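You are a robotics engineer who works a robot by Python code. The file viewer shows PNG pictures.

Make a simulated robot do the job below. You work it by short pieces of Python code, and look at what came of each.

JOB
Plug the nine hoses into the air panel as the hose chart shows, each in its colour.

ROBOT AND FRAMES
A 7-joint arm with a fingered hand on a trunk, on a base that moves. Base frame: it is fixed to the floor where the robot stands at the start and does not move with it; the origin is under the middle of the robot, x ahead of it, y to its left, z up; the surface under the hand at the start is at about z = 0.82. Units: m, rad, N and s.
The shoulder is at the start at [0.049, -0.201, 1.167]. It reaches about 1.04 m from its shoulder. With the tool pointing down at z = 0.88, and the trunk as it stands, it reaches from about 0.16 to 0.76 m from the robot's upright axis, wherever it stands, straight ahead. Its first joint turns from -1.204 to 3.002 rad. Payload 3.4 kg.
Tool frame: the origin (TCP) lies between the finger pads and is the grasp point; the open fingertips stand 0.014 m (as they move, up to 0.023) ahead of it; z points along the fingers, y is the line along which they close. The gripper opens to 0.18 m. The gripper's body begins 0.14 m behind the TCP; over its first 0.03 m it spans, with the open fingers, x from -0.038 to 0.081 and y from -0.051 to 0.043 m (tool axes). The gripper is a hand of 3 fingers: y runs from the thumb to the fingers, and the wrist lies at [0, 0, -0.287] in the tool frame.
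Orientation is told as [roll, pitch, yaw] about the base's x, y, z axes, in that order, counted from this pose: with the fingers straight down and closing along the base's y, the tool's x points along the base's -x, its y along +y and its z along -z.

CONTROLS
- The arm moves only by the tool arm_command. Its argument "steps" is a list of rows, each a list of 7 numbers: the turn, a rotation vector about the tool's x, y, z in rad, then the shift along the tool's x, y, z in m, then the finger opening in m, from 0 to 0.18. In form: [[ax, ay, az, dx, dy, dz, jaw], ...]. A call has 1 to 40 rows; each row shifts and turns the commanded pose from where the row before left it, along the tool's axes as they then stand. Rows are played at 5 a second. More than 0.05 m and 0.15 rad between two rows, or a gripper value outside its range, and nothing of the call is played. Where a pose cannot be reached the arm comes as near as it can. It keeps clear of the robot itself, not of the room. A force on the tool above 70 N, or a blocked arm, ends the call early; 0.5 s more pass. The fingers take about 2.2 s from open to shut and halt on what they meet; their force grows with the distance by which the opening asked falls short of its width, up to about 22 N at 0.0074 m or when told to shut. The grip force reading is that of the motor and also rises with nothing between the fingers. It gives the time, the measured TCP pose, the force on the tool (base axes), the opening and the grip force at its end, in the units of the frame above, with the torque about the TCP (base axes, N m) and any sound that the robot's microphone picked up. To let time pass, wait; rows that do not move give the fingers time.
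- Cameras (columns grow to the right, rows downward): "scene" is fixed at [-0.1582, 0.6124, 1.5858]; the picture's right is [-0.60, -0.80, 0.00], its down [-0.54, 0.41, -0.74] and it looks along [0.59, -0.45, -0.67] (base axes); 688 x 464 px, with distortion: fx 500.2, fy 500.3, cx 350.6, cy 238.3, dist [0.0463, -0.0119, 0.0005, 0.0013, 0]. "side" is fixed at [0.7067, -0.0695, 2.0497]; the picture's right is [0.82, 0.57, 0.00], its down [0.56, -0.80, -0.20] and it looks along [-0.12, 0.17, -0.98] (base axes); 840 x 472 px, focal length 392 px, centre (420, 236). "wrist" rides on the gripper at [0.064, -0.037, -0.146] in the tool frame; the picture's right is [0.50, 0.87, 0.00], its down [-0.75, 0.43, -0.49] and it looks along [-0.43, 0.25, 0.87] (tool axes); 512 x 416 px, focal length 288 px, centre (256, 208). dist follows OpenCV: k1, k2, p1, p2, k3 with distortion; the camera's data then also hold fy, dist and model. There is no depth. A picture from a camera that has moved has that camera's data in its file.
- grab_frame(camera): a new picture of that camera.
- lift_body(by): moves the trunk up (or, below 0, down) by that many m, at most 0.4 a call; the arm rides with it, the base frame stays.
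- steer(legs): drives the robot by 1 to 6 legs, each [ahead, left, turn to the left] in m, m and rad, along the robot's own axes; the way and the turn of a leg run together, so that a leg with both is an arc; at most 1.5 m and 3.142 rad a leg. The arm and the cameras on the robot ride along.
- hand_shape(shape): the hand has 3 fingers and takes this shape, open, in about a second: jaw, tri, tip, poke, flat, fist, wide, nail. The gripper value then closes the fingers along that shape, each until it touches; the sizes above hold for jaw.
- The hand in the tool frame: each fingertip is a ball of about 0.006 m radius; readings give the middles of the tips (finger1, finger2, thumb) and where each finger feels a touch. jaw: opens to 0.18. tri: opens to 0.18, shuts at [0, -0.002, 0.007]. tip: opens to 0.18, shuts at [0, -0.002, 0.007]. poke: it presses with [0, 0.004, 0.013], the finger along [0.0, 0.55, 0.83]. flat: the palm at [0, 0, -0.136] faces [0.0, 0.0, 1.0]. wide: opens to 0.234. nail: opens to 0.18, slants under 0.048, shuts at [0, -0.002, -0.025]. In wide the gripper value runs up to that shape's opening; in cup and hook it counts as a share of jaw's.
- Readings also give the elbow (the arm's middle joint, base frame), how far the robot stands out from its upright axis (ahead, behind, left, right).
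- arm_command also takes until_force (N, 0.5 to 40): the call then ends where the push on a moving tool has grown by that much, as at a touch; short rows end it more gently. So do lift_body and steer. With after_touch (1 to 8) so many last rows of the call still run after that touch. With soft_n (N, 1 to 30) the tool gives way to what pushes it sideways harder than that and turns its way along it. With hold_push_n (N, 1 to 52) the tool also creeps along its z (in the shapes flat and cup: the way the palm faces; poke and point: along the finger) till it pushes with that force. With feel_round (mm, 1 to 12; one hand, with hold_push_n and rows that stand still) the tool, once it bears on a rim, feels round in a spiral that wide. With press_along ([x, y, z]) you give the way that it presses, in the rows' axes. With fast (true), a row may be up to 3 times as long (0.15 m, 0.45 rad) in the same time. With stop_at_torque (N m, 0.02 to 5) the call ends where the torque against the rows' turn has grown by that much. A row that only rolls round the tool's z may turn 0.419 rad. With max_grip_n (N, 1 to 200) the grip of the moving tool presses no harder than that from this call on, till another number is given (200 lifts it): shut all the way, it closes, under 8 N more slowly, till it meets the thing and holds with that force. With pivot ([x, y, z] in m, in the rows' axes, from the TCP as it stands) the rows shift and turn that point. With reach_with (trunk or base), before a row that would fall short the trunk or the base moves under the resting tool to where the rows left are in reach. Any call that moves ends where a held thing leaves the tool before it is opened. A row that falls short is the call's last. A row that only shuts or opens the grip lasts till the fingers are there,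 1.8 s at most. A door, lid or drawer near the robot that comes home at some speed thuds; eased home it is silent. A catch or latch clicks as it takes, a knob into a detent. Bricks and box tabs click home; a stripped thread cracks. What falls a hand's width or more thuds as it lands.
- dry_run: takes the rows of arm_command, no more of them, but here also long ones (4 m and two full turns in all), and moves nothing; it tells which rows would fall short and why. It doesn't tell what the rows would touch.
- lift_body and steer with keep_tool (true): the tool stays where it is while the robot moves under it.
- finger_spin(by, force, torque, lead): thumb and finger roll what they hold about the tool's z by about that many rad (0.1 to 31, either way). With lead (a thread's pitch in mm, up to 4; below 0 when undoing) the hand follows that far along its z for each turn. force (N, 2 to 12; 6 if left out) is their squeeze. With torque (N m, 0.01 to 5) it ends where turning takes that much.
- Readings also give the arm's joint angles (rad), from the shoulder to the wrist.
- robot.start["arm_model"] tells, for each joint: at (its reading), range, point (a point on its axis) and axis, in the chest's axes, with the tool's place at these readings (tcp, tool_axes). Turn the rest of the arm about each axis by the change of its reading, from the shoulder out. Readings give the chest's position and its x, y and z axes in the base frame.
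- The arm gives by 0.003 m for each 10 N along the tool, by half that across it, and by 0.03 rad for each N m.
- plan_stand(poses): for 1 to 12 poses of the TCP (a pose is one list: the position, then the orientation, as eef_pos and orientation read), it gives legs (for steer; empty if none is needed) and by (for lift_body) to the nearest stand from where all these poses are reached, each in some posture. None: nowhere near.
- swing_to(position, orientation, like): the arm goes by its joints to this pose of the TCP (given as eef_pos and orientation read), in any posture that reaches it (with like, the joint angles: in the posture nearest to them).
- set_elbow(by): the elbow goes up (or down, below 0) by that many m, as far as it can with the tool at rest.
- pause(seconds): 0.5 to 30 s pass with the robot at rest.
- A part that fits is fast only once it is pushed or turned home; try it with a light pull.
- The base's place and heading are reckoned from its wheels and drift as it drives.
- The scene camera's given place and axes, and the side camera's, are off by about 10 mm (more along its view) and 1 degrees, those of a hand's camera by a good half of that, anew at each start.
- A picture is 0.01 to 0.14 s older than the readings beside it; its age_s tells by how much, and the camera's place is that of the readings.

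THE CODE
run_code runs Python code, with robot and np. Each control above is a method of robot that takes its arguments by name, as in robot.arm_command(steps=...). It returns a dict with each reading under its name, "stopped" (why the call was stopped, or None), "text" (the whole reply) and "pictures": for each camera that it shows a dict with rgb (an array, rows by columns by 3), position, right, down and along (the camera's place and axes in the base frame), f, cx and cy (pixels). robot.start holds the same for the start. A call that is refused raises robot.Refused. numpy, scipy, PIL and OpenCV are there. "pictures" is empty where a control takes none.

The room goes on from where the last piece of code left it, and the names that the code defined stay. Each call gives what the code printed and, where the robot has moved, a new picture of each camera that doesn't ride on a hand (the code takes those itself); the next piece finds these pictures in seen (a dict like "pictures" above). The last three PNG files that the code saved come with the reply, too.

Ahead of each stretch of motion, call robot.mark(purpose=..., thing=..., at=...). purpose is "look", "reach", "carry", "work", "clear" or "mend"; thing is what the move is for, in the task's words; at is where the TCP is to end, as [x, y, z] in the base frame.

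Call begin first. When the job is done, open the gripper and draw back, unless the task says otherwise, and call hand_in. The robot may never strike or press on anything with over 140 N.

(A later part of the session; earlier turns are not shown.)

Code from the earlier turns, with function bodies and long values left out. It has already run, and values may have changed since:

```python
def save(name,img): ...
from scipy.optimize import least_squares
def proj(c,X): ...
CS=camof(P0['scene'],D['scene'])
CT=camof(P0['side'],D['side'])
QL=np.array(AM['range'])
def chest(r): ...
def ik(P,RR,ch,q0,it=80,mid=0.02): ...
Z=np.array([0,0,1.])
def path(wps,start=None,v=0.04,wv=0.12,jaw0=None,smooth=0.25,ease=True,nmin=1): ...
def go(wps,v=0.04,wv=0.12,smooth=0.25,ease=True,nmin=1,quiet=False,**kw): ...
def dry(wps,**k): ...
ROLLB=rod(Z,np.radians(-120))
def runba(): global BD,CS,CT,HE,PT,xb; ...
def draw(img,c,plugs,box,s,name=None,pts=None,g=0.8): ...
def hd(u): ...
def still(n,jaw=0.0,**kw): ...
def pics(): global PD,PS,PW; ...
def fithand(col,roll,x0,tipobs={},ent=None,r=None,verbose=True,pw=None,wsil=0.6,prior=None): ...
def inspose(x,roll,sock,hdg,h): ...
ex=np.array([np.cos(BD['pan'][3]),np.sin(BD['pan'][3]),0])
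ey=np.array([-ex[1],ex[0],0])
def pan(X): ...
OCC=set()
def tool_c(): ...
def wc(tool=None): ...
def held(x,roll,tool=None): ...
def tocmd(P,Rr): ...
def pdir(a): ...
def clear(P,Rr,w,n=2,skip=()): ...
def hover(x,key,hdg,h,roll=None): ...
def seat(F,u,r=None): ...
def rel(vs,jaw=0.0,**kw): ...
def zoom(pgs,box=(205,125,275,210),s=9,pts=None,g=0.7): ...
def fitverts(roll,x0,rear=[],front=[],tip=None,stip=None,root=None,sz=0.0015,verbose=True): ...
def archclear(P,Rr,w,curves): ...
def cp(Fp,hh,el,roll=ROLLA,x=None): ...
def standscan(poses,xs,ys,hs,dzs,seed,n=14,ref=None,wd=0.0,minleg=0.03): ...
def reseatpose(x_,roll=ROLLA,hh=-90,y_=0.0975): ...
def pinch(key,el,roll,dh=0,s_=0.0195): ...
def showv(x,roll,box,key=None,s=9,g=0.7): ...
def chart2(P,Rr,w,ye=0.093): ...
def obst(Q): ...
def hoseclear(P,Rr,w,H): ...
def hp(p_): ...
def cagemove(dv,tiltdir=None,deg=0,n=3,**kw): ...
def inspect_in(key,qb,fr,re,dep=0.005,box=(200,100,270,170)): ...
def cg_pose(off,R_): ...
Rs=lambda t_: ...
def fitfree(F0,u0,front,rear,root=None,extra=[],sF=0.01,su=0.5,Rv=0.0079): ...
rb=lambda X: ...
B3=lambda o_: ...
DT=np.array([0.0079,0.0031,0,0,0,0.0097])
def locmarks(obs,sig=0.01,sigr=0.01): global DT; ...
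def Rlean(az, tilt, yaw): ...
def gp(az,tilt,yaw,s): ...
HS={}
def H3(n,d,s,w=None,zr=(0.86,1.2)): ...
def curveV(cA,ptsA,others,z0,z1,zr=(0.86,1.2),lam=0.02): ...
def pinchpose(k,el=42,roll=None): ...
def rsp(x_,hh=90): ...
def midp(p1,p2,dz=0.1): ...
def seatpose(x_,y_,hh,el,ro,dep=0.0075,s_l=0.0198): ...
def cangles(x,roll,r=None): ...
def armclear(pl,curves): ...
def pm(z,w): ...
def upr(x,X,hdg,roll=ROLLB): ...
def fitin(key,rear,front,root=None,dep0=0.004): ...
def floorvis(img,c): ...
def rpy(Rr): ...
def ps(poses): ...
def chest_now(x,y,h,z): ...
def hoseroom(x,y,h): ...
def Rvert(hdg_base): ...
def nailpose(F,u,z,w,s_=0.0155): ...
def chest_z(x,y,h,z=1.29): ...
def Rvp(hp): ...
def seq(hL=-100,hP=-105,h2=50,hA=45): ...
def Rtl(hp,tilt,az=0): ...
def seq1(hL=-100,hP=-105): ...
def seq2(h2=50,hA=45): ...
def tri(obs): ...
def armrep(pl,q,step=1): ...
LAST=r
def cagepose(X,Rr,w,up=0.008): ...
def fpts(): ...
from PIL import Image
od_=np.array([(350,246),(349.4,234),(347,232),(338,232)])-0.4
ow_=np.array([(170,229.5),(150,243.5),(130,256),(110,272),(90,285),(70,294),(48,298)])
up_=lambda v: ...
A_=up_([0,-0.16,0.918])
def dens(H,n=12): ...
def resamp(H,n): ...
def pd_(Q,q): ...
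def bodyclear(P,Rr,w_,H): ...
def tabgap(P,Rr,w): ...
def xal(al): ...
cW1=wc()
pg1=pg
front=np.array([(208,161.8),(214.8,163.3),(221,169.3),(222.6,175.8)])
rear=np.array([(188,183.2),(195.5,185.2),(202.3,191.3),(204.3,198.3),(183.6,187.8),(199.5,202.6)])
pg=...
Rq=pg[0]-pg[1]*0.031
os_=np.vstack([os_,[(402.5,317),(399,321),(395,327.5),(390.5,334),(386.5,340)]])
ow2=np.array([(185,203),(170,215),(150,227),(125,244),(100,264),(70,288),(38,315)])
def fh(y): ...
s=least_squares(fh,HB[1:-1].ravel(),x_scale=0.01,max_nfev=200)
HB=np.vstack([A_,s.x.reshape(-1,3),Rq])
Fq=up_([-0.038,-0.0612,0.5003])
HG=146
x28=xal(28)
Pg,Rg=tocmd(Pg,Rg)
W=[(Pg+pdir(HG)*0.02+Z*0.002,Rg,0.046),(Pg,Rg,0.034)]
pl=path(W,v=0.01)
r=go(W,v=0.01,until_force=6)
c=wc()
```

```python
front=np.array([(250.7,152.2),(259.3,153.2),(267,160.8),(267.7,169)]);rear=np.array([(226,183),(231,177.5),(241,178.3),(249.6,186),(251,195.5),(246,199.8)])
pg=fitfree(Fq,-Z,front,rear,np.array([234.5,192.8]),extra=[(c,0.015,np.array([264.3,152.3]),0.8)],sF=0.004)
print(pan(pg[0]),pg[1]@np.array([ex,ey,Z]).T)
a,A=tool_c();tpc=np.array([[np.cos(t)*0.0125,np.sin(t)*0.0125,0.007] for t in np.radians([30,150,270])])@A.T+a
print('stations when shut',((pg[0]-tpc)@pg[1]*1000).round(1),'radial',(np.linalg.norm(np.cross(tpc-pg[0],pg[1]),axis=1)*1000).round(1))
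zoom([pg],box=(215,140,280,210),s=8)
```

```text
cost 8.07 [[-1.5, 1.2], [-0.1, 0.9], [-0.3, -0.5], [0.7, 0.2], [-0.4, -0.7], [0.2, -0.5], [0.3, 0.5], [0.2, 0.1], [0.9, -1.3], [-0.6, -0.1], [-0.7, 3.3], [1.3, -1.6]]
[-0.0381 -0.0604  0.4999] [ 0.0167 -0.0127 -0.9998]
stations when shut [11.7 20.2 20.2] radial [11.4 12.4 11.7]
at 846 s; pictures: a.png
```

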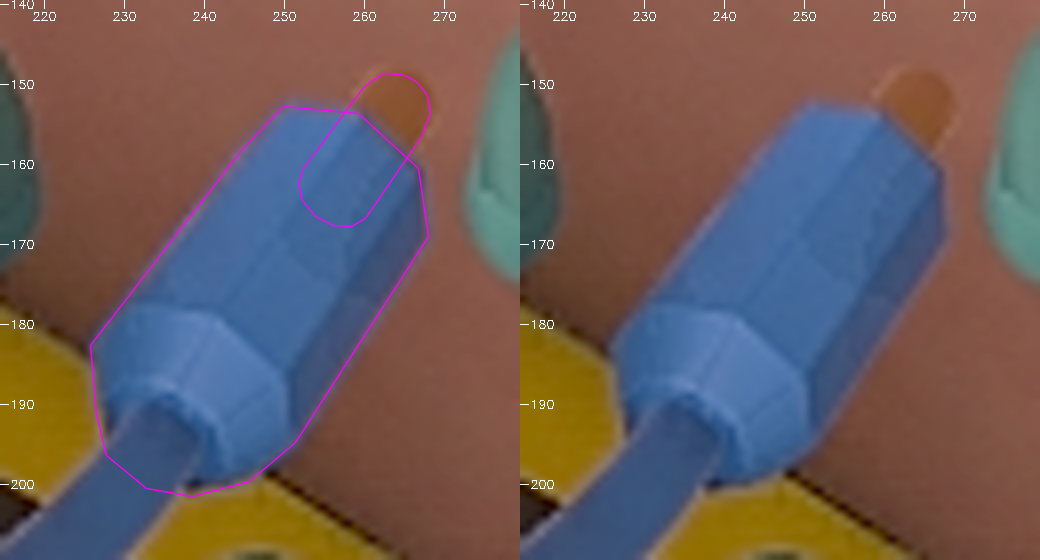

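```python
r=rel([-Z*0.001],jaw=0.026,quiet=True,max_grip_n=7.5)
r=still(3,0.0,max_grip_n=7.5)
pics()
x=fithand('B',ROLLB,x28)
cangles(x,ROLLB)
showv(x,ROLLB,(205,130,290,215),s=7)
```

```text
t 849.0 p [0.3926, 0.0605, 0.523] o [-0.257, -0.42, 0.128] F [0.0, 0.1, -0.1] T [-0.03, -0.01, -0.02] w 0.0141 g 7.4 stop None
  q [0.859, 0.6, -1.995, 1.152, 0.504, -0.867, 0.232] tips [[0.0092, 0.0056, 0.0069], [-0.0109, 0.0064, 0.007], [-0.0001, -0.0119, 0.0062]]
  > mean force: [-0.12, -0.08, -0.02]
  > touch: [[0.0063, 0.0033, 0.0074], [-0.008, 0.003, 0.0067], [-0.0001, -0.01, 0.0057]]
  > joints allow a turn about the tool's z of: [4.189, -3.491]
x mm [ 0.6 -3.1 23.7] al,yaw,spin [13.  -0.8 12.2] tip [ 0.4 -6.5 38.3] sil 0.11 284 tipres [] [] d [11.2 11.5 12.2] stations [14.6 18.5 18.9]
angles [357. 118. 246.] gaps [128. 111. 121.] stations [14.6 18.5 18.9]
at 849 s; pictures: scene, side, a.png
```

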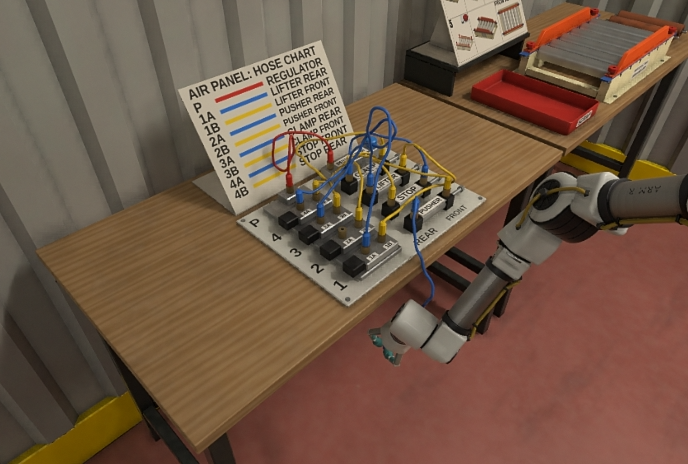

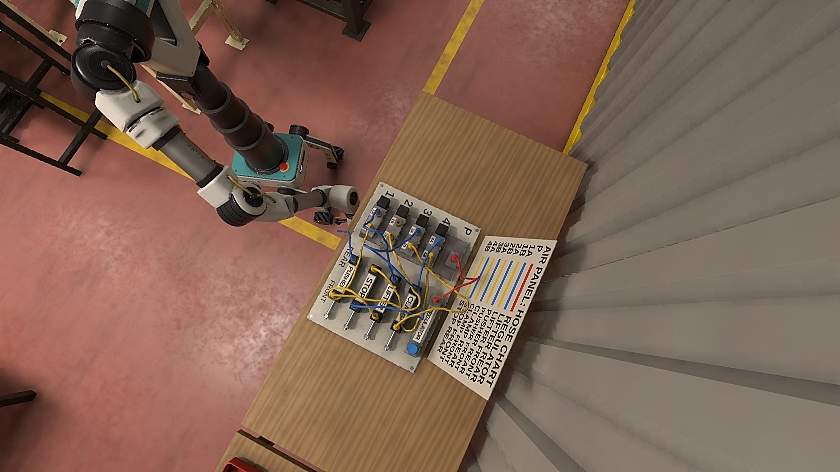

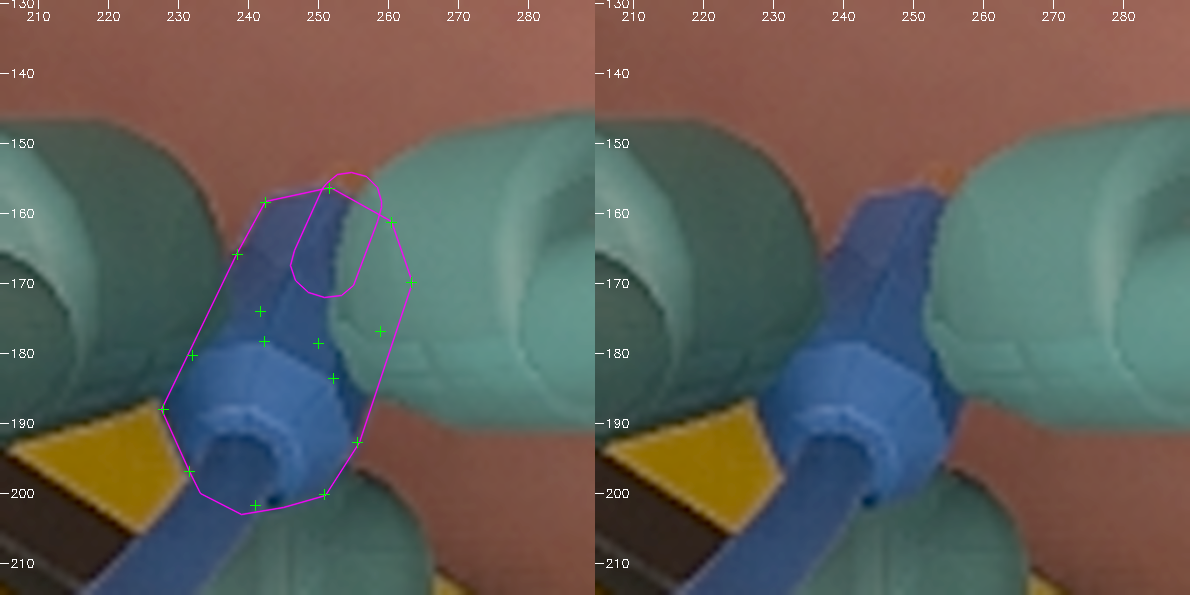

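```python
xB=x.copy()
print({k:pan(np.array(v)).round(3).tolist() for k,v in HS.items()})
print(OCC)
for hg in range(0,181,15):
    P_,R_=hover(xB,'2A',hg,-0.015)
    try: print(hg,clear(P_,R_,0.014,'2A'))
    except Exception as e: print(e);break
```

```text
{'2B': [[0.068, -0.05, 0.915], [0.08, -0.068, 0.932], [0.1, -0.093, 0.947], [0.127, -0.115, 0.948], [0.145, -0.133, 0.933], [0.179, -0.156, 0.917], [0.2, -0.174, 0.904], [0.222, -0.179, 0.903], [0.233, -0.195, 0.892], [0.225, -0.218, 0.894], [0.205, -0.23, 0.897], [0.167, -0.23, 0.906], [0.131, -0.236, 0.906], [0.091, -0.253, 0.904], [0.048, -0.263, 0.907], [0.021, -0.271, 0.911], [-0.0, -0.281, 0.915]], '1B': [[0.005, -0.069, 0.909], [0.005, -0.107, 0.913], [0.014, -0.144, 0.906], [0.02, -0.187, 0.904], [0.023, -0.225, 0.899], [0.018, -0.259, 0.898], [0.008, -0.288, 0.908], [-0.008, -0.293, 0.92], [-0.016, -0.284, 0.933], [-0.004, -0.268, 0.952], [0.023, -0.253, 0.969], [0.055, -0.25, 0.979], [0.087, -0.252, 0.982], [0.114, -0.262, 0.963], [0.131, -0.274, 0.924]], '4B': [[0.205, -0.059, 0.916], [0.211, -0.091, 0.913], [0.219, -0.127, 0.913], [0.227, -0.161, 0.918], [0.233, -0.196, 0.916], [0.239, -0.227, 0.91], [0.241, -0.257, 0.9], [0.236, -0.281, 0.879], [0.219, -0.272, 0.873], [0.2, -0.246, 0.9], [0.182, -0.216, 0.936], [0.158, -0.194, 0.947], [0.128, -0.178, 0.95], [0.099, -0.165, 0.953], [0.076, -0.161, 0.935]], '3B': [[0.136, -0.05, 0.915], [0.172, -0.057, 0.924], [0.206, -0.068, 0.924], [0.245, -0.08, 0.92], [0.29, -0.093, 0.915], [0.332, -0.109, 0.909], [0.363, -0.125, 0.901], [0.36, -0.155, 0.906], [0.328, -0.171, 0.919], [0.288, -0.187, 0.938], [0.255, -0.214, 0.95], [0.226, -0.243, 0.953], [0.209, -0.272, 0.936]], '1A': [[0.0, 0.0, 0.915], [0.007, -0.022, 0.962], [0.018, -0.048, 1.016], [0.02, -0.07, 1.052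], [0.022, -0.086, 1.079], [0.029, -0.096, 1.098], [0.046, -0.098, 1.13], [0.063, -0.094, 1.132], [0.077, -0.093, 1.117], [0.09, -0.098, 1.08], [0.102, -0.113, 1.051], [0.113, -0.134, 1.0], [0.133, -0.157, 0.946], [0.136, -0.16, 0.915]], 'P': [[0.271, -0.035, 0.946], [0.285, -0.054, 0.993], [0.309, -0.071, 0.928], [0.331, -0.072, 0.977], [0.357, -0.05, 0.907], [0.331, -0.084, 0.973], [0.31, -0.109, 0.971], [0.293, -0.135, 0.962], [0.276, -0.16, 0.923]], '3A': [[0.136, 0.0, 0.915], [0.134, -0.02, 0.927], [0.131, -0.039, 0.945], [0.119, -0.076, 0.985], [0.111, -0.103, 1.023], [0.092, -0.117, 1.026], [0.072, -0.125, 1.03], [0.055, -0.128, 1.044], [0.043, -0.13, 1.067], [0.053, -0.13, 1.047], [0.071, -0.128, 1.03], [0.098, -0.132, 1.016], [0.129, -0.141, 1.001], [0.163, -0.152, 0.98], [0.19, -0.159, 0.951], [0.204, -0.16, 0.915]]}
{'CR', '2B', 'P', 'SF', 'CF', 'SR', 'LF', '3A', '1A', 'LR', 'REG', '4A', 'PR', '1B', '3B', 'PF', '4B'}
slice indices must be integers or None or have an __index__ method
at 849 s; pictures: none, as the robot has not moved
```

```python
for hg in range(-15,181,15):
    P_,R_=hover(xB,'2A',hg,-0.015)
    print(hg,clear(P_,R_,0.014,n=2,skip=('2A',)),'open',clear(P_+Z*0.003,R_,0.03,n=1,skip=('2A',)),archclear(P_,R_,0.03,HS))
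print(LAST['robot x, y, heading'],LAST['chest position'],LAST['joint angles'],QL)
```

```text
-15 [(11.1, '3A', 'f1', 8), (18.3, '2B', 'f2', 5)] open [(7.0, '3A', 'f1', 8)] (0.001, '3A', 10)
0 [(7.8, '3A', 'f1', 8), (13.2, '2B', 'f2', 6)] open [(2.7, '3A', 'f1', 8)] (0.005, '3A', 9)
15 [(10.6, '2B', 'f2', 6), (12.5, '3A', 'f1', 8)] open [(6.7, '2B', 'f2', 4)] (0.01, '2B', 29)
30 [(11.0, '2B', 'f2', 5), (22.3, '3A', 'f1', 8)] open [(6.4, '2B', 'f2', 4)] (0.01, '2B', 29)
45 [(14.4, '2B', 'f2', 5), (24.5, 'valve1', 'f1', 0)] open [(10.3, '2B', 'f2', 4)] (0.015, '2B', 29)
60 [(19.8, '2B', 'f2', 5), (23.9, '1A', 'th', 7)] open [(16.6, '2B', 'f2', 3)] (0.017, '1A', 56)
75 [(22.6, '1A', 'th', 8), (24.5, 'valve1', 'f1', 0)] open [(18.7, '1A', 'th', 6)] (0.01, '1A', 58)
90 [(24.5, 'valve1', 'f1', 0), (25.3, '1A', 'th', 7)] open [(22.8, '1A', 'th', 6)] (0.004, '1A', 61)
105 [(24.5, 'valve1', 'f1', 0), (25.2, '3A', 'f2', 7)] open [(21.3, '3A', 'f2', 6)] (-0.002, '1A', 64)
120 [(19.6, '2B', 'th', 5), (24.5, 'valve1', 'f1', 0)] open [(16.6, '2B', 'th', 3)] (0.001, '1A', 65)
135 [(13.4, '2B', 'th', 5), (24.5, 'valve1', 'f1', 0)] open [(9.5, '2B', 'th', 4)] (0.008, '1A', 66)
150 [(9.2, '2B', 'th', 5), (20.3, '1A', 'f1', 8)] open [(4.6, '2B', 'th', 4)] (0.009, '2B', 53)
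165 [(8.3, '2B', 'th', 5), (11.1, '1A', 'f1', 8)] open [(4.4, '2B', 'th', 4)] (0.008, '2B', 53)
180 [(7.8, '1A', 'f1', 8), (11.0, '2B', 'th', 6)] open [(2.7, '1A', 'f1', 8)] (-0.002, '1A', 11)
[-0.2708, 0.1447, 0.476] [-0.2607, 0.142, 1.2859] [0.859, 0.6, -1.995, 1.152, 0.504, -0.867, 0.232] [[-1.1519  2.9671]
 [-0.4014  2.5656]
 [-2.5656  2.5656]
 [ 0.0349  2.5133]
 [-2.8623  2.8623]
 [-2.0071  2.0071]
 [-3.002   3.002 ]]
at 849 s; pictures: none, as the robot has not moved
```

```python
ch=chest(LAST);q0=np.array(LAST['joint angles'])
def cp(px,py,pz,hg,al):
    x_=xB.copy();x_[3]=np.radians(al);x_[4]=0
    R_=inspose(x_,ROLLB,Z,hg+hd(ex),0)[1];return (up_([px,py,pz]),R_,0.0)
Ph,Rh=hover(xB,'2A',57,0.02);print(pan(Ph))
WA=[cp(-0.13,-0.02,0.535,140,26),cp(-0.175,0.05,0.66,120,22),cp(-0.17,0.09,0.80,105,22),cp(-0.14,0.10,0.93,90,20)]
WB=[cp(-0.05,0.10,0.97,70,16),cp(0.04,0.06,0.97,60,14),(Ph+Z*0.015+pdir(80)*0.012,Rh,0.0),(Ph,Rh,0.0)]
pl=path(WA+WB,v=0.03,wv=0.12)
D=np.vstack([dens(np.array(v),5) for v in HS.values()])
q=armrep(pl,q0,2)
print([tabgap(p[0],p[1],0.014) for p in pl])
r=dry(WA+WB,v=0.03)
```

```text
[0.0685 0.0024 0.9432]
[-0.05 -0.05  0.52] el [-0.31 -0.17  1.05] wr [-0.16  0.02  0.78] [ 0.84  0.6  -1.97  1.18  0.49 -0.89  0.24] 0.6 0.148
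[-0.1  -0.03  0.53] el [-0.31 -0.18  1.05] wr [-0.2   0.05  0.79] [ 0.83  0.63 -1.95  1.33  0.47 -1.02  0.34] 0.62 0.176
[-0.14 -0.01  0.56] el [-0.31 -0.19  1.05] wr [-0.23  0.08  0.82] [ 0.84  0.64 -1.91  1.49  0.5  -1.17  0.43] 0.65 0.191
[-0.16  0.02  0.61] el [-0.3  -0.19  1.07] wr [-0.23  0.11  0.87] [ 0.88  0.66 -1.84  1.64  0.6  -1.34  0.53] 0.67 0.188
[-0.17  0.05  0.66] el [-0.28 -0.18  1.09] wr [-0.23  0.14  0.92] [ 0.98  0.65 -1.86  1.77  0.74 -1.45  0.68] 0.55 0.194
[-0.17  0.06  0.71] el [-0.25 -0.16  1.15] wr [-0.22  0.16  0.98] [ 1.21  0.62 -2.    1.87  0.95 -1.47  0.85] 0.54 0.197
[-0.17  0.08  0.77] el [-0.23 -0.15  1.2 ] wr [-0.21  0.18  1.03] [ 1.37  0.6  -2.03  1.93  1.13 -1.5   0.96] 0.51 0.197
[-0.16  0.09  0.83] el [-0.22 -0.14  1.25] wr [-0.19  0.2   1.09] [ 1.53  0.58 -2.04  1.96  1.31 -1.51  1.04] 0.5 0.205
[-0.15  0.1   0.88] el [-0.22 -0.14  1.3 ] wr [-0.16  0.2   1.15] [ 1.68  0.58 -2.05  1.95  1.49 -1.51  1.08] 0.5 0.22
[-0.13  0.1   0.93] el [-0.22 -0.13  1.34] wr [-0.13  0.2   1.2 ] [ 1.8   0.57 -2.05  1.89  1.65 -1.52  1.1 ] 0.49 0.232
[-0.08  0.1   0.96] el [-0.22 -0.13  1.35] wr [-0.06  0.18  1.23] [ 1.82  0.55 -2.04  1.67  1.76 -1.52  1.09] 0.49 0.215
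[-0.02  0.09  0.97] el [-0.22 -0.12  1.35] wr [0.01 0.16 1.25] [ 1.81  0.52 -2.04  1.44  1.82 -1.53  1.04] 0.48 0.191
[0.03 0.06 0.97] el [-0.21 -0.1   1.34] wr [0.06 0.13 1.25] [ 1.77  0.48 -2.03  1.18  1.84 -1.54  0.94] 0.47 0.162
[0.07 0.02 0.96] el [-0.21 -0.1   1.32] wr [0.1  0.08 1.24] [ 1.72  0.49 -2.02  1.03  1.82 -1.53  0.85] 0.48 0.124
[0.07 0.   0.94] el [-0.21 -0.11  1.31] wr [0.1  0.06 1.22] [ 1.69  0.53 -2.01  1.04  1.79 -1.51  0.84] 0.5 0.102
[0.02, 0.033, 0.05, 0.068, 0.068, 0.059, 0.051, 0.044, 0.047, 0.046, 0.044, 0.042, 0.045, 0.051, 0.056, 0.066, 0.078, 0.096, 0.108, 0.11, 0.119, 0.13, 0.131, 0.131, 0.132, 0.128, 0.121, 0.112, 0.105]
29 every row is in reach
fingertips at the last pose, as now bent (base frame): [[0.494, 0.146, 0.935], [0.497, 0.127, 0.939], [0.478, 0.136, 0.939]]
at 849 s; pictures: scene, side
```

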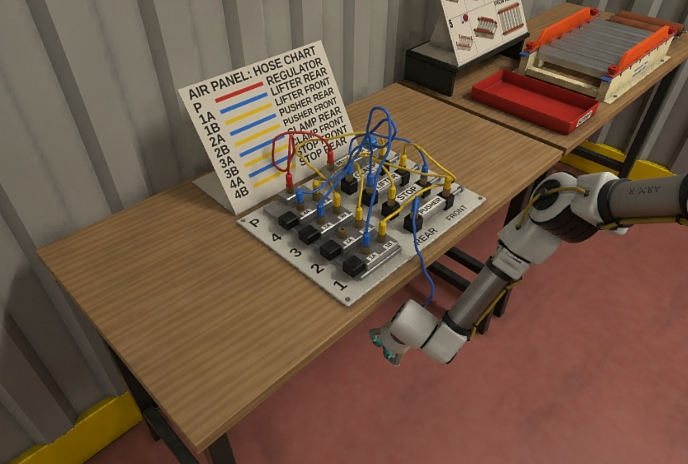

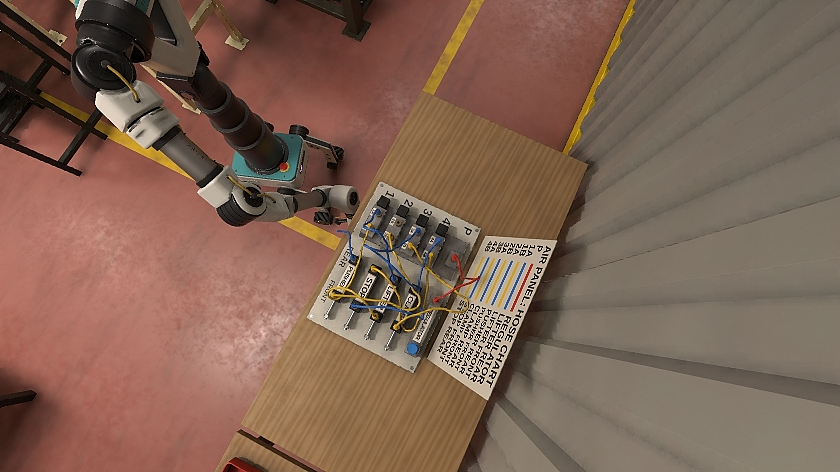

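```python
robot.mark(purpose='carry',thing='last blue hose plug to socket 2A',at=[float(v_) for v_ in hover(xB,'2A',57,-0.015)[0]])
r=go(WA,v=0.025,wv=0.1,max_grip_n=9)
pics()
x=fithand('B',ROLLB,xB);cangles(x,ROLLB)
print('elbow',pan(np.array(LAST['elbow'])))
Image.fromarray(PW['rgb']).resize((1024,832),Image.BICUBIC).save('w.png')
Image.fromarray(PS['rgb'][90:400,240:520]).resize((840,930),Image.BICUBIC).save('s.png')
```

```text
t 854.5 p [0.2708, 0.205, 0.9293] o [-0.183, -0.301, -0.876] F [-0.3, 0.1, -0.4] T [0.0, 0.0, 0.0] w 0.0148 g 8.5 stop None
  q [1.511, 0.642, -1.703, 1.936, 1.468, -1.78, 1.112] tips [[0.0086, 0.0047, 0.007], [-0.0105, 0.0047, 0.0061], [0.0, -0.0129, 0.0053]]
  > touch: [[0.0058, 0.0026, 0.0078], [-0.0074, 0.0023, 0.0057], [0.0006, -0.0092, 0.0058]]
  > joints allow a turn about the tool's z of: [1.92, -4.014]
  rows 24 err mm [-0.   1.2 -0.7] rot [-0.002  0.002 -0.004]
x mm [ 0.  -3.  23.1] al,yaw,spin [13.5  0.4 12.1] tip [ 0.2 -6.5 37.7] sil 0.11 277 tipres [] [] d [10.3 10.9 12.2] stations [14.1 18.8 19.6]
angles [359. 121. 245.] gaps [125. 114. 121.] stations [14.1 18.8 19.6]
elbow [-0.2219 -0.1542  1.2575]
at 855 s; pictures: scene, side, w.png, s.png
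```

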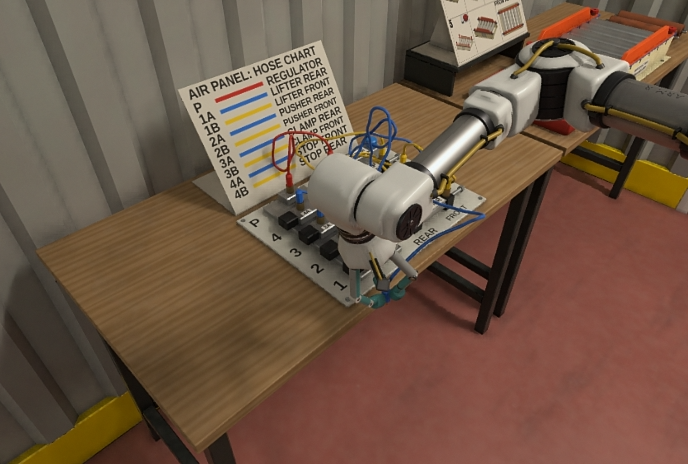

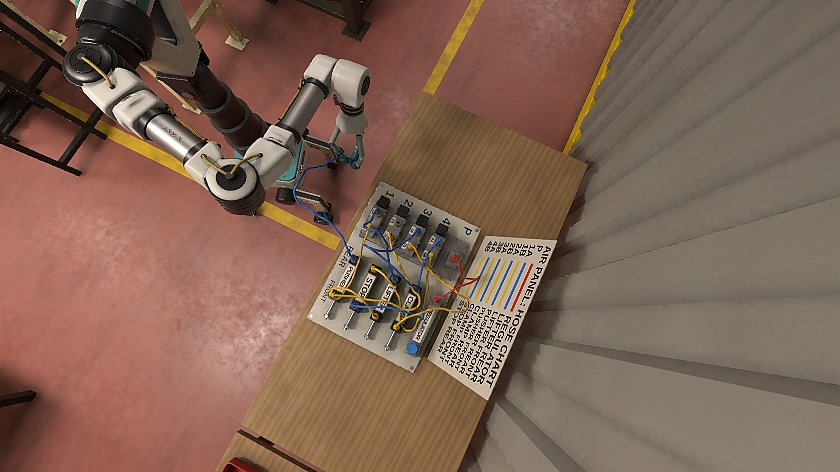

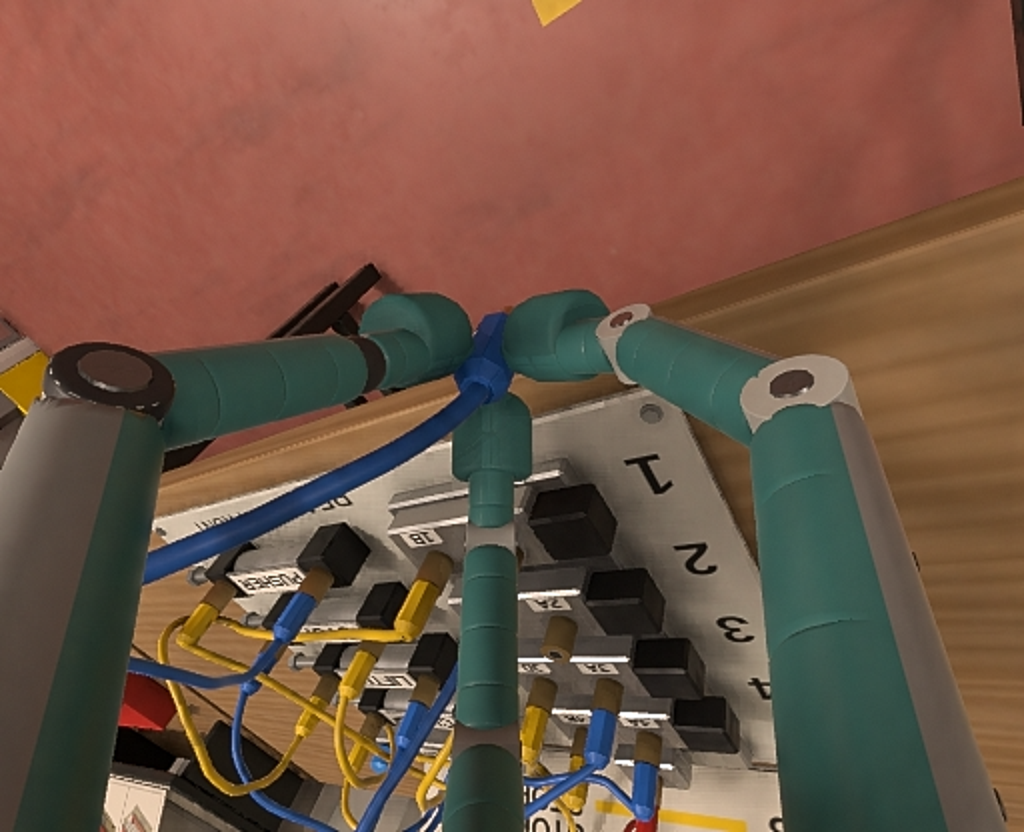

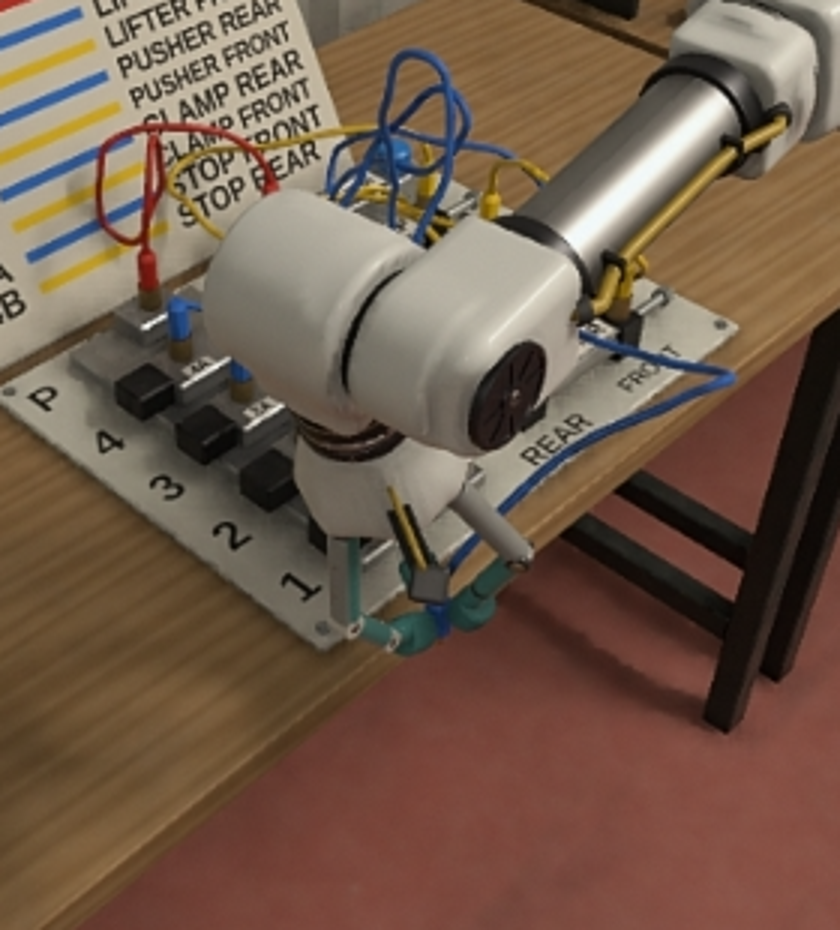

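```python
xB=x.copy();ch=chest(LAST);q0=np.array(LAST['joint angles'])
X,e=tri([(CS,np.array([484.,216])),(CT,np.array([296.,192]))]);print(pan(X),e)
Ph,Rh=hover(xB,'2A',57,0.02)
WB=[cp(-0.05,0.10,0.965,72,16),cp(0.04,0.06,0.965,60,14),(Ph+Z*0.012+pdir(80)*0.012,Rh,0.0),(Ph,Rh,0.0)]
pl=path(WB,v=0.018,wv=0.1)
q=q0
for p in pl[::2]+[pl[-1]]:
    q,e,m,el=ik(p[0],p[1],ch,q,it=30,mid=0);wr=p[0]-p[1][:,2]*0.287;S_=np.linspace(el,wr,15)
    print(pan(p[0]).round(2),q.round(2),'el',pan(el).round(2),round(float(np.linalg.norm(S_[:,None]-D[None],axis=2).min()-0.06),3),clear(p[0],p[1],0.014,n=1),archclear(p[0],p[1],0.014,HS))
r=dry(WB,v=0.018,wv=0.1)
```

```text
[-0.1986 -0.0779  1.03  ] [2.2, 1.4]
[-0.13  0.1   0.93] [ 1.51  0.64 -1.7   1.89  1.48 -1.78  1.1 ] el [-0.22 -0.15  1.26] 0.205 [(102.6, 'table', 'f1', 0)] (0.132, '1A', 32)
[-0.1   0.1   0.94] [ 1.53  0.63 -1.67  1.79  1.51 -1.77  1.1 ] el [-0.22 -0.15  1.26] 0.196 [(97.5, 'coil0', 'f2', 0)] (0.115, '1A', 32)
[-0.07  0.1   0.96] [ 1.54  0.62 -1.64  1.65  1.54 -1.77  1.09] el [-0.22 -0.15  1.27] 0.185 [(91.1, 'coil0', 'f2', 0)] (0.102, '1A', 32)
[-0.04  0.09  0.96] [ 1.55  0.6  -1.63  1.52  1.55 -1.77  1.07] el [-0.22 -0.14  1.27] 0.172 [(83.7, '1A', 'f2', 0)] (0.089, '1A', 28)
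[-0.    0.08  0.96] [ 1.55  0.58 -1.62  1.38  1.54 -1.75  1.03] el [-0.21 -0.13  1.27] 0.156 [(66.8, '1A', 'f2', 0)] (0.071, '1A', 24)
[0.03 0.07 0.96] [ 1.55  0.54 -1.62  1.22  1.54 -1.74  0.97] el [-0.21 -0.12  1.27] 0.141 [(62.9, '1A', 'f2', 0)] (0.065, '1A', 24)
[0.05 0.04 0.96] [ 1.54  0.53 -1.62  1.09  1.54 -1.73  0.91] el [-0.21 -0.11  1.27] 0.123 [(55.1, '1A', 'th', 0)] (0.056, '1A', 48)
[0.07 0.01 0.95] [ 1.53  0.53 -1.62  0.98  1.53 -1.71  0.83] el [-0.21 -0.11  1.26] 0.101 [(46.3, '2B', 'f2', 0)] (0.044, '1A', 54)
[0.07 0.   0.94] [ 1.52  0.55 -1.63  1.    1.52 -1.69  0.83] el [-0.21 -0.12  1.26] 0.089 [(30.9, '2B', 'f2', 0)] (0.032, '1A', 56)
[0.07 0.   0.94] [ 1.52  0.55 -1.63  1.    1.52 -1.69  0.83] el [-0.21 -0.12  1.26] 0.089 [(30.9, '2B', 'f2', 0)] (0.032, '1A', 56)
17 every row is in reach
fingertips at the last pose, as now bent (base frame): [[0.495, 0.145, 0.935], [0.498, 0.127, 0.94], [0.479, 0.135, 0.94]]
at 855 s; pictures: scene, side
```

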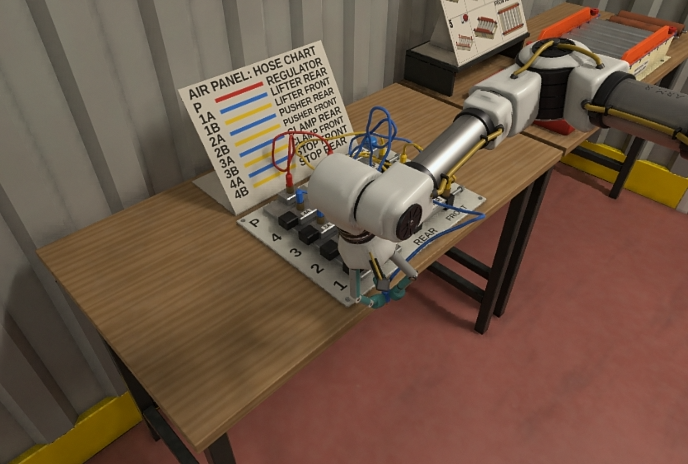

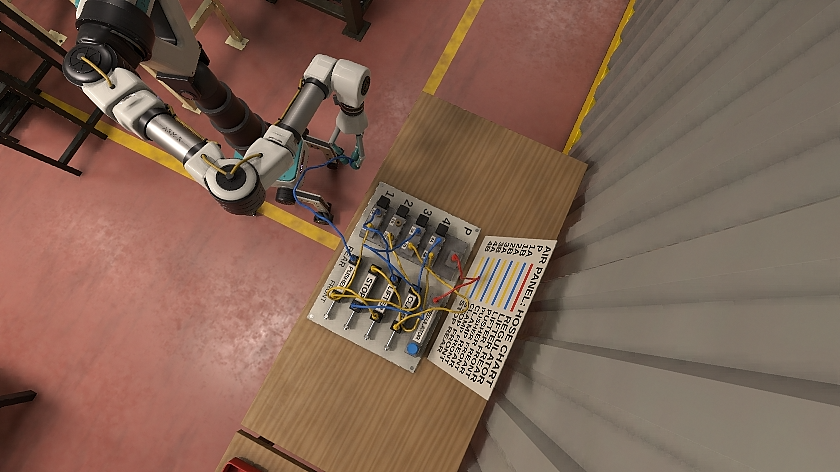

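```python
r=go(WB,v=0.018,wv=0.1)
pics()
x=fithand('B',ROLLB,xB);cangles(x,ROLLB)
showv(x,ROLLB,(215,120,290,210),key='2A',s=8)
Image.fromarray(PW['rgb']).resize((1024,832),Image.BICUBIC).save('w.png')
Image.fromarray(PS['rgb'][90:330,240:520]).resize((1120,960),Image.BICUBIC).save('s.png')
```

```text
t 859.2 p [0.4918, 0.1372, 0.9439] o [-0.123, -0.2, -1.463] F [-0.6, -0.5, -0.3] T [0.0, 0.0, 0.02] w 0.0146 g 9.2 stop None
  q [1.501, 0.569, -1.599, 1.042, 1.499, -1.7, 0.852] tips [[0.0081, 0.0056, 0.0073], [-0.009, 0.0063, 0.0064], [0.0, -0.0129, 0.0053]]
  > touch: [[0.0047, 0.0021, 0.0077], [-0.0082, 0.0032, 0.0054], [0.0001, -0.0093, 0.0058]]
  > joints allow a turn about the tool's z of: [2.094, -3.84]
  rows 17 err mm [-0.6 -0.4  1.2] rot [-0.    -0.003  0.001]
x mm [ 0.1 -2.8 21.7] al,yaw,spin [11.3  2.  15.5] tip [ 0.6 -5.7 36.4] sil 0.13 282 tipres [] [] d [ 9.8 11.3 12.2] stations [12.7 16.1 18.3]
angles [  7. 112. 241.] gaps [106. 129. 125.] stations [12.7 16.1 18.3]
at 859 s; pictures: scene, side, a.png, w.png, s.png
```

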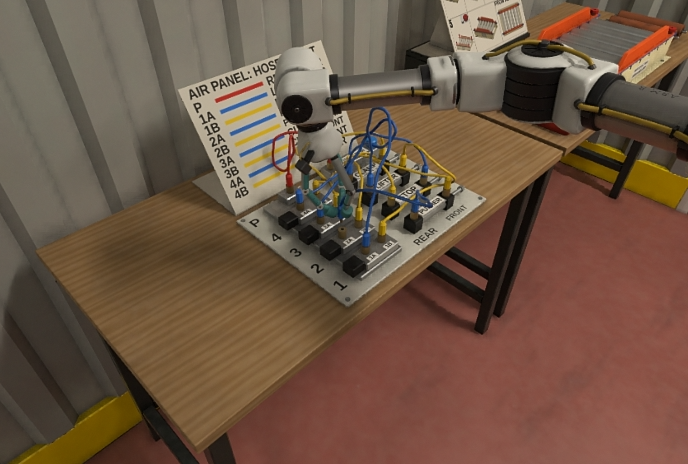

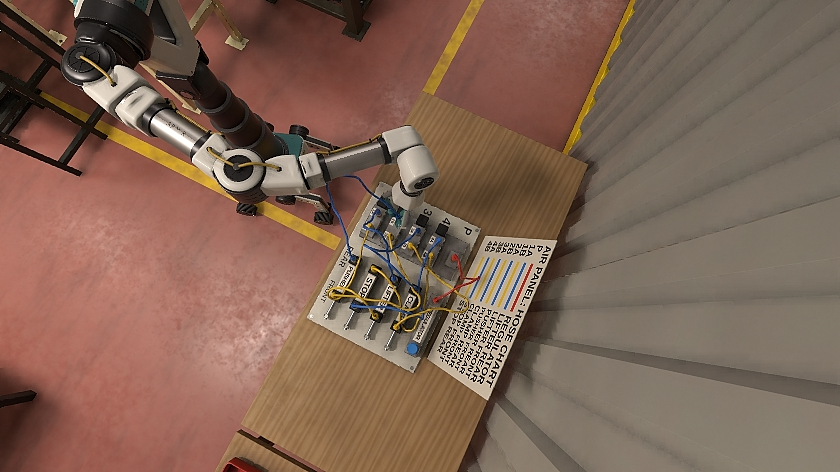

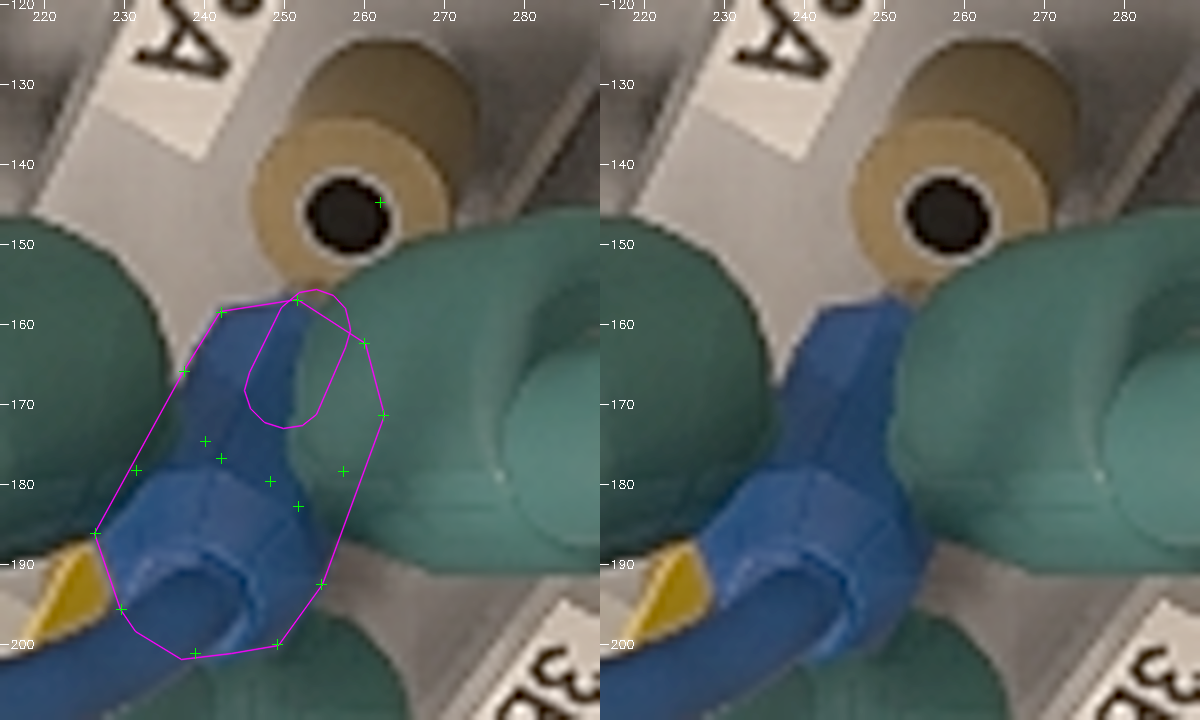

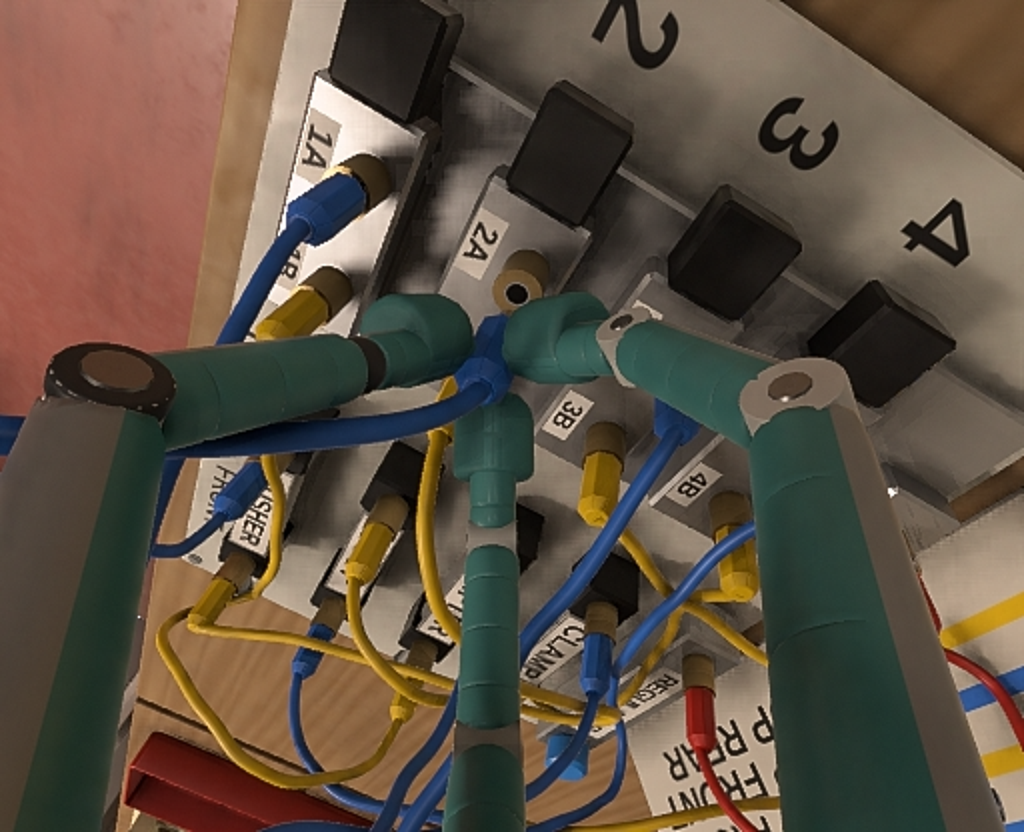

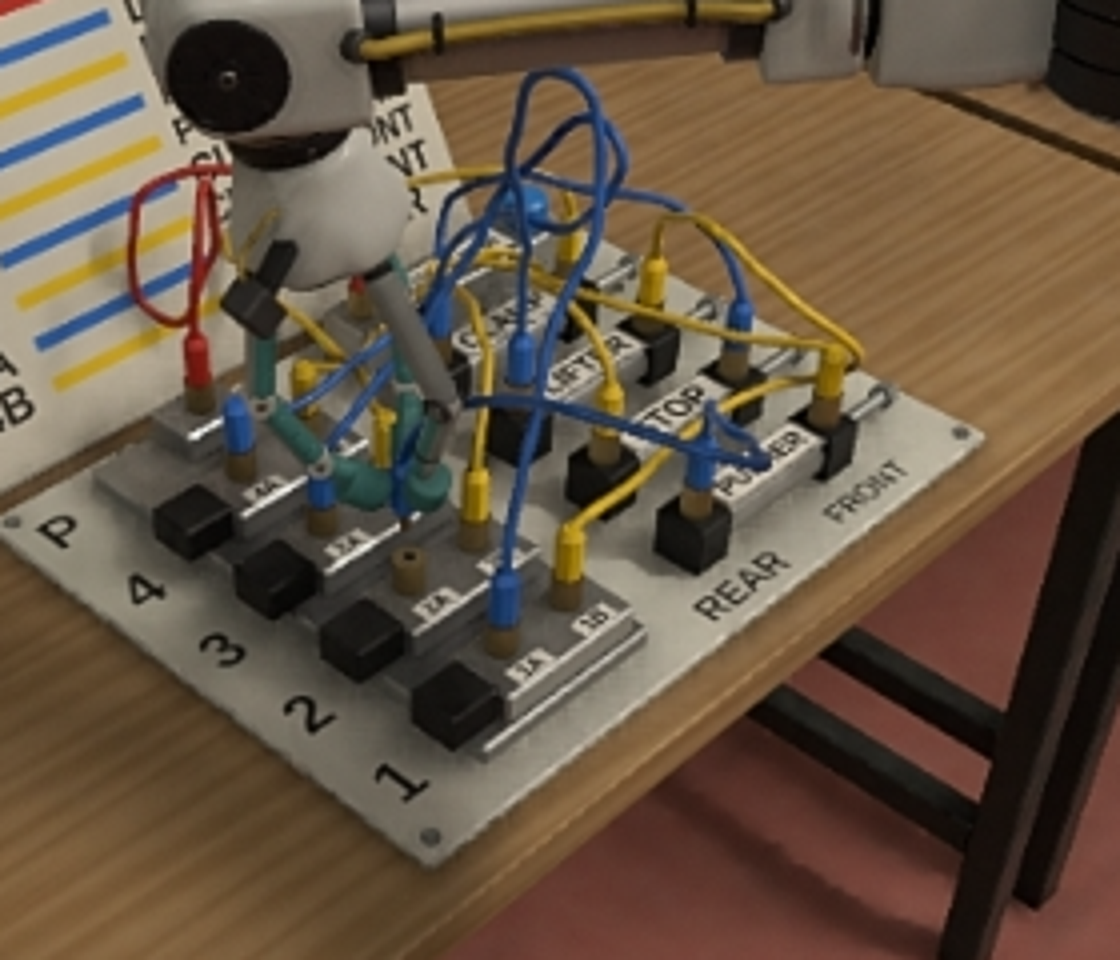

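```python
accW=np.mean([robot.grab_frame(camera='wrist')['pictures']['wrist']['rgb'].astype(float) for i in range(4)],0).astype('uint8')
accS=np.mean([robot.grab_frame(camera='scene')['pictures']['scene']['rgb'].astype(float) for i in range(6)],0).astype('uint8')
save('a.png',draw(accW,wc(),[],(222,130,276,208),14,None,g=0.55))
pgh=held(x,ROLLB)
save('b.png',np.hstack([draw(accS,CS,[],(328,200,356,244),22,None,g=0.6),draw(accS,CS,[pgh],(328,200,356,244),22,None,[PT['2A'],pgh[0]+pgh[1]*0.015],g=0.6)]))
```

```text
at 859 s; pictures: a.png, b.png
```

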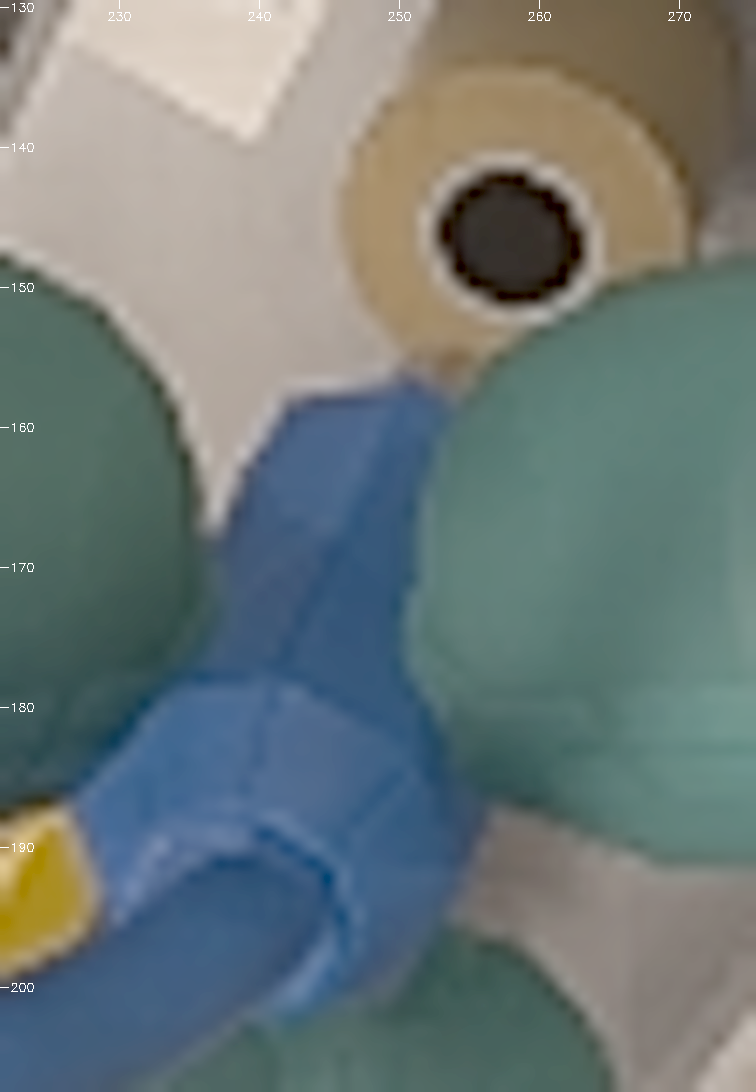

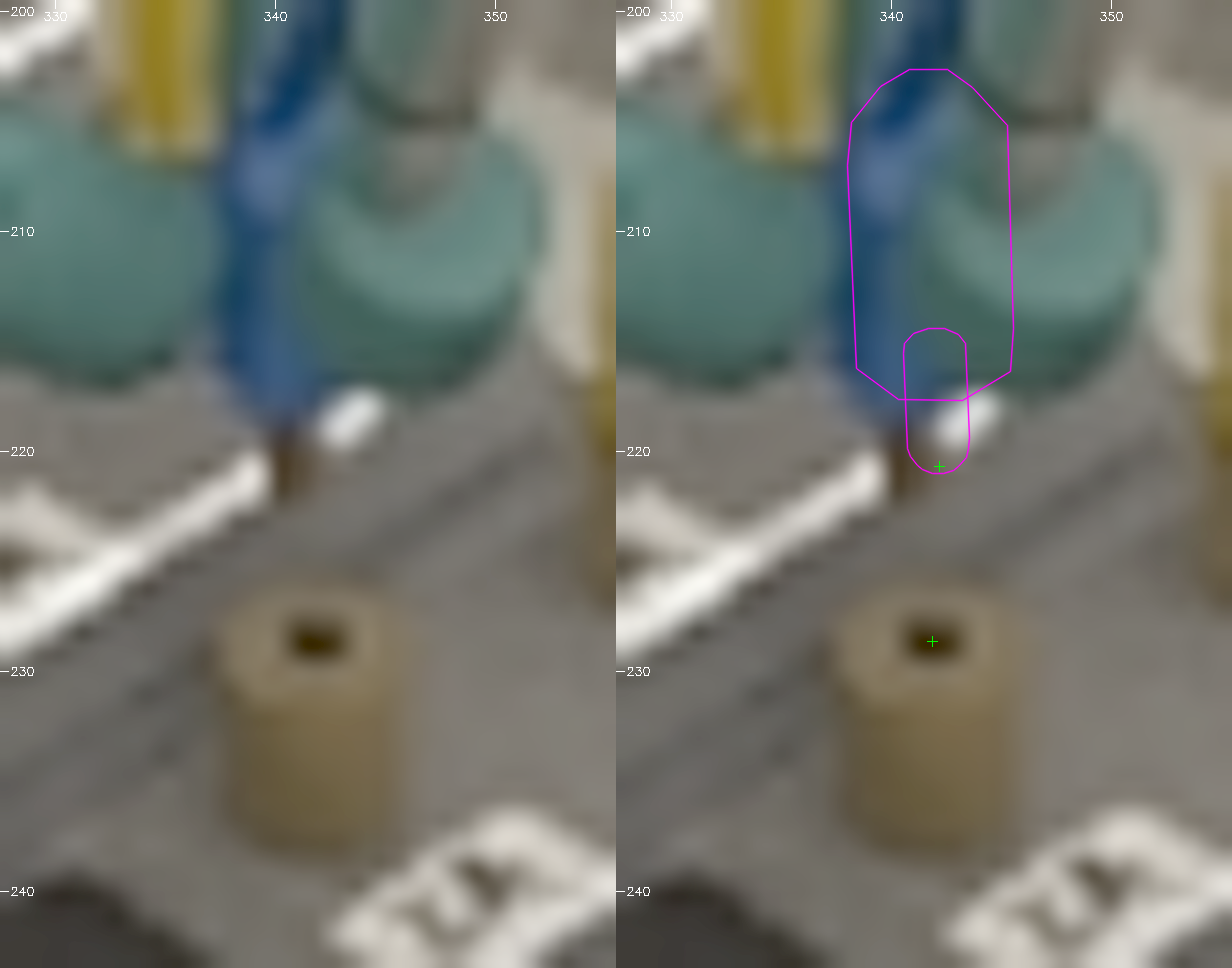

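```python
locmarks({'2A':(258.0,146.3)})
rear=np.array([(226.7,187),(233.5,178.8),(241.3,178.0),(250.8,183.5),(254.8,192)]);front=np.array([(242,158.1),(250.7,156.4)])
x1=fitverts(ROLLB,x,rear=rear,front=front,stip=np.array([340.9,221.0]),root=np.array([239,195.3]))
x2=fitverts(ROLLB,x,rear=rear,front=front,root=np.array([239,195.3]))
for x_ in (x,x1,x2):
    pgh=held(x_,ROLLB);T=pgh[0]+pgh[1]*0.015;print(((pan(T)-pan(PT['2A']))*1000).round(1),(pgh[1]@np.array([ex,ey,Z]).T).round(3),proj(CS,T))
pgh=held(x1,ROLLB)
showv(x1,ROLLB,(222,130,276,208),key='2A',s=10)
save('b.png',np.hstack([draw(accS,CS,[],(328,200,356,244),22,None,g=0.6),draw(accS,CS,[pgh],(328,200,356,244),22,None,[PT['2A'],pgh[0]+pgh[1]*0.015],g=0.6)]))
```

```text
DT [ 1.   3.7 -0.   0.  -0.   7. ] [[0.0, -0.0]]
x [-0.  -2.7 23. ] [12.2 -0.1 14. ] tip(tool) [ 5.1  2.9 37.6] res [[-0.1, 0.0, -3.7, 0.7, 0.7, -0.9, 1.2, -0.7, -0.3, 0.7], [-0.6, -0.1, 0.4, -0.1], [], [-0.2, -0.1], [-0.8, 0.2], [-1.0, -0.7, 1.0]] stations [13.8 17.8 19.2]
x [-0.1 -2.8 22.7] [12.2 -0.  13.9] tip(tool) [ 5.2  2.9 37.4] res [[-0.1, 0.1, -3.7, 0.7, 0.7, -0.9, 1.2, -0.7, -0.2, 0.7], [-0.6, -0.0, 0.5, -0.1], [], [], [-0.8, 0.2], [-1.1, -0.6, 1.0]] stations [13.6 17.5 19. ]
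[ 1.1  2.6 22.7] [ 0.005 -0.047 -0.999] [340.674  220.8315]
[ 0.5  2.8 21.5] [-0.017 -0.015 -1.   ] [340.8248 221.4798]
[ 0.5  2.9 21.7] [-0.016 -0.015 -1.   ] [340.763  221.4221]
at 859 s; pictures: a.png, b.png
```

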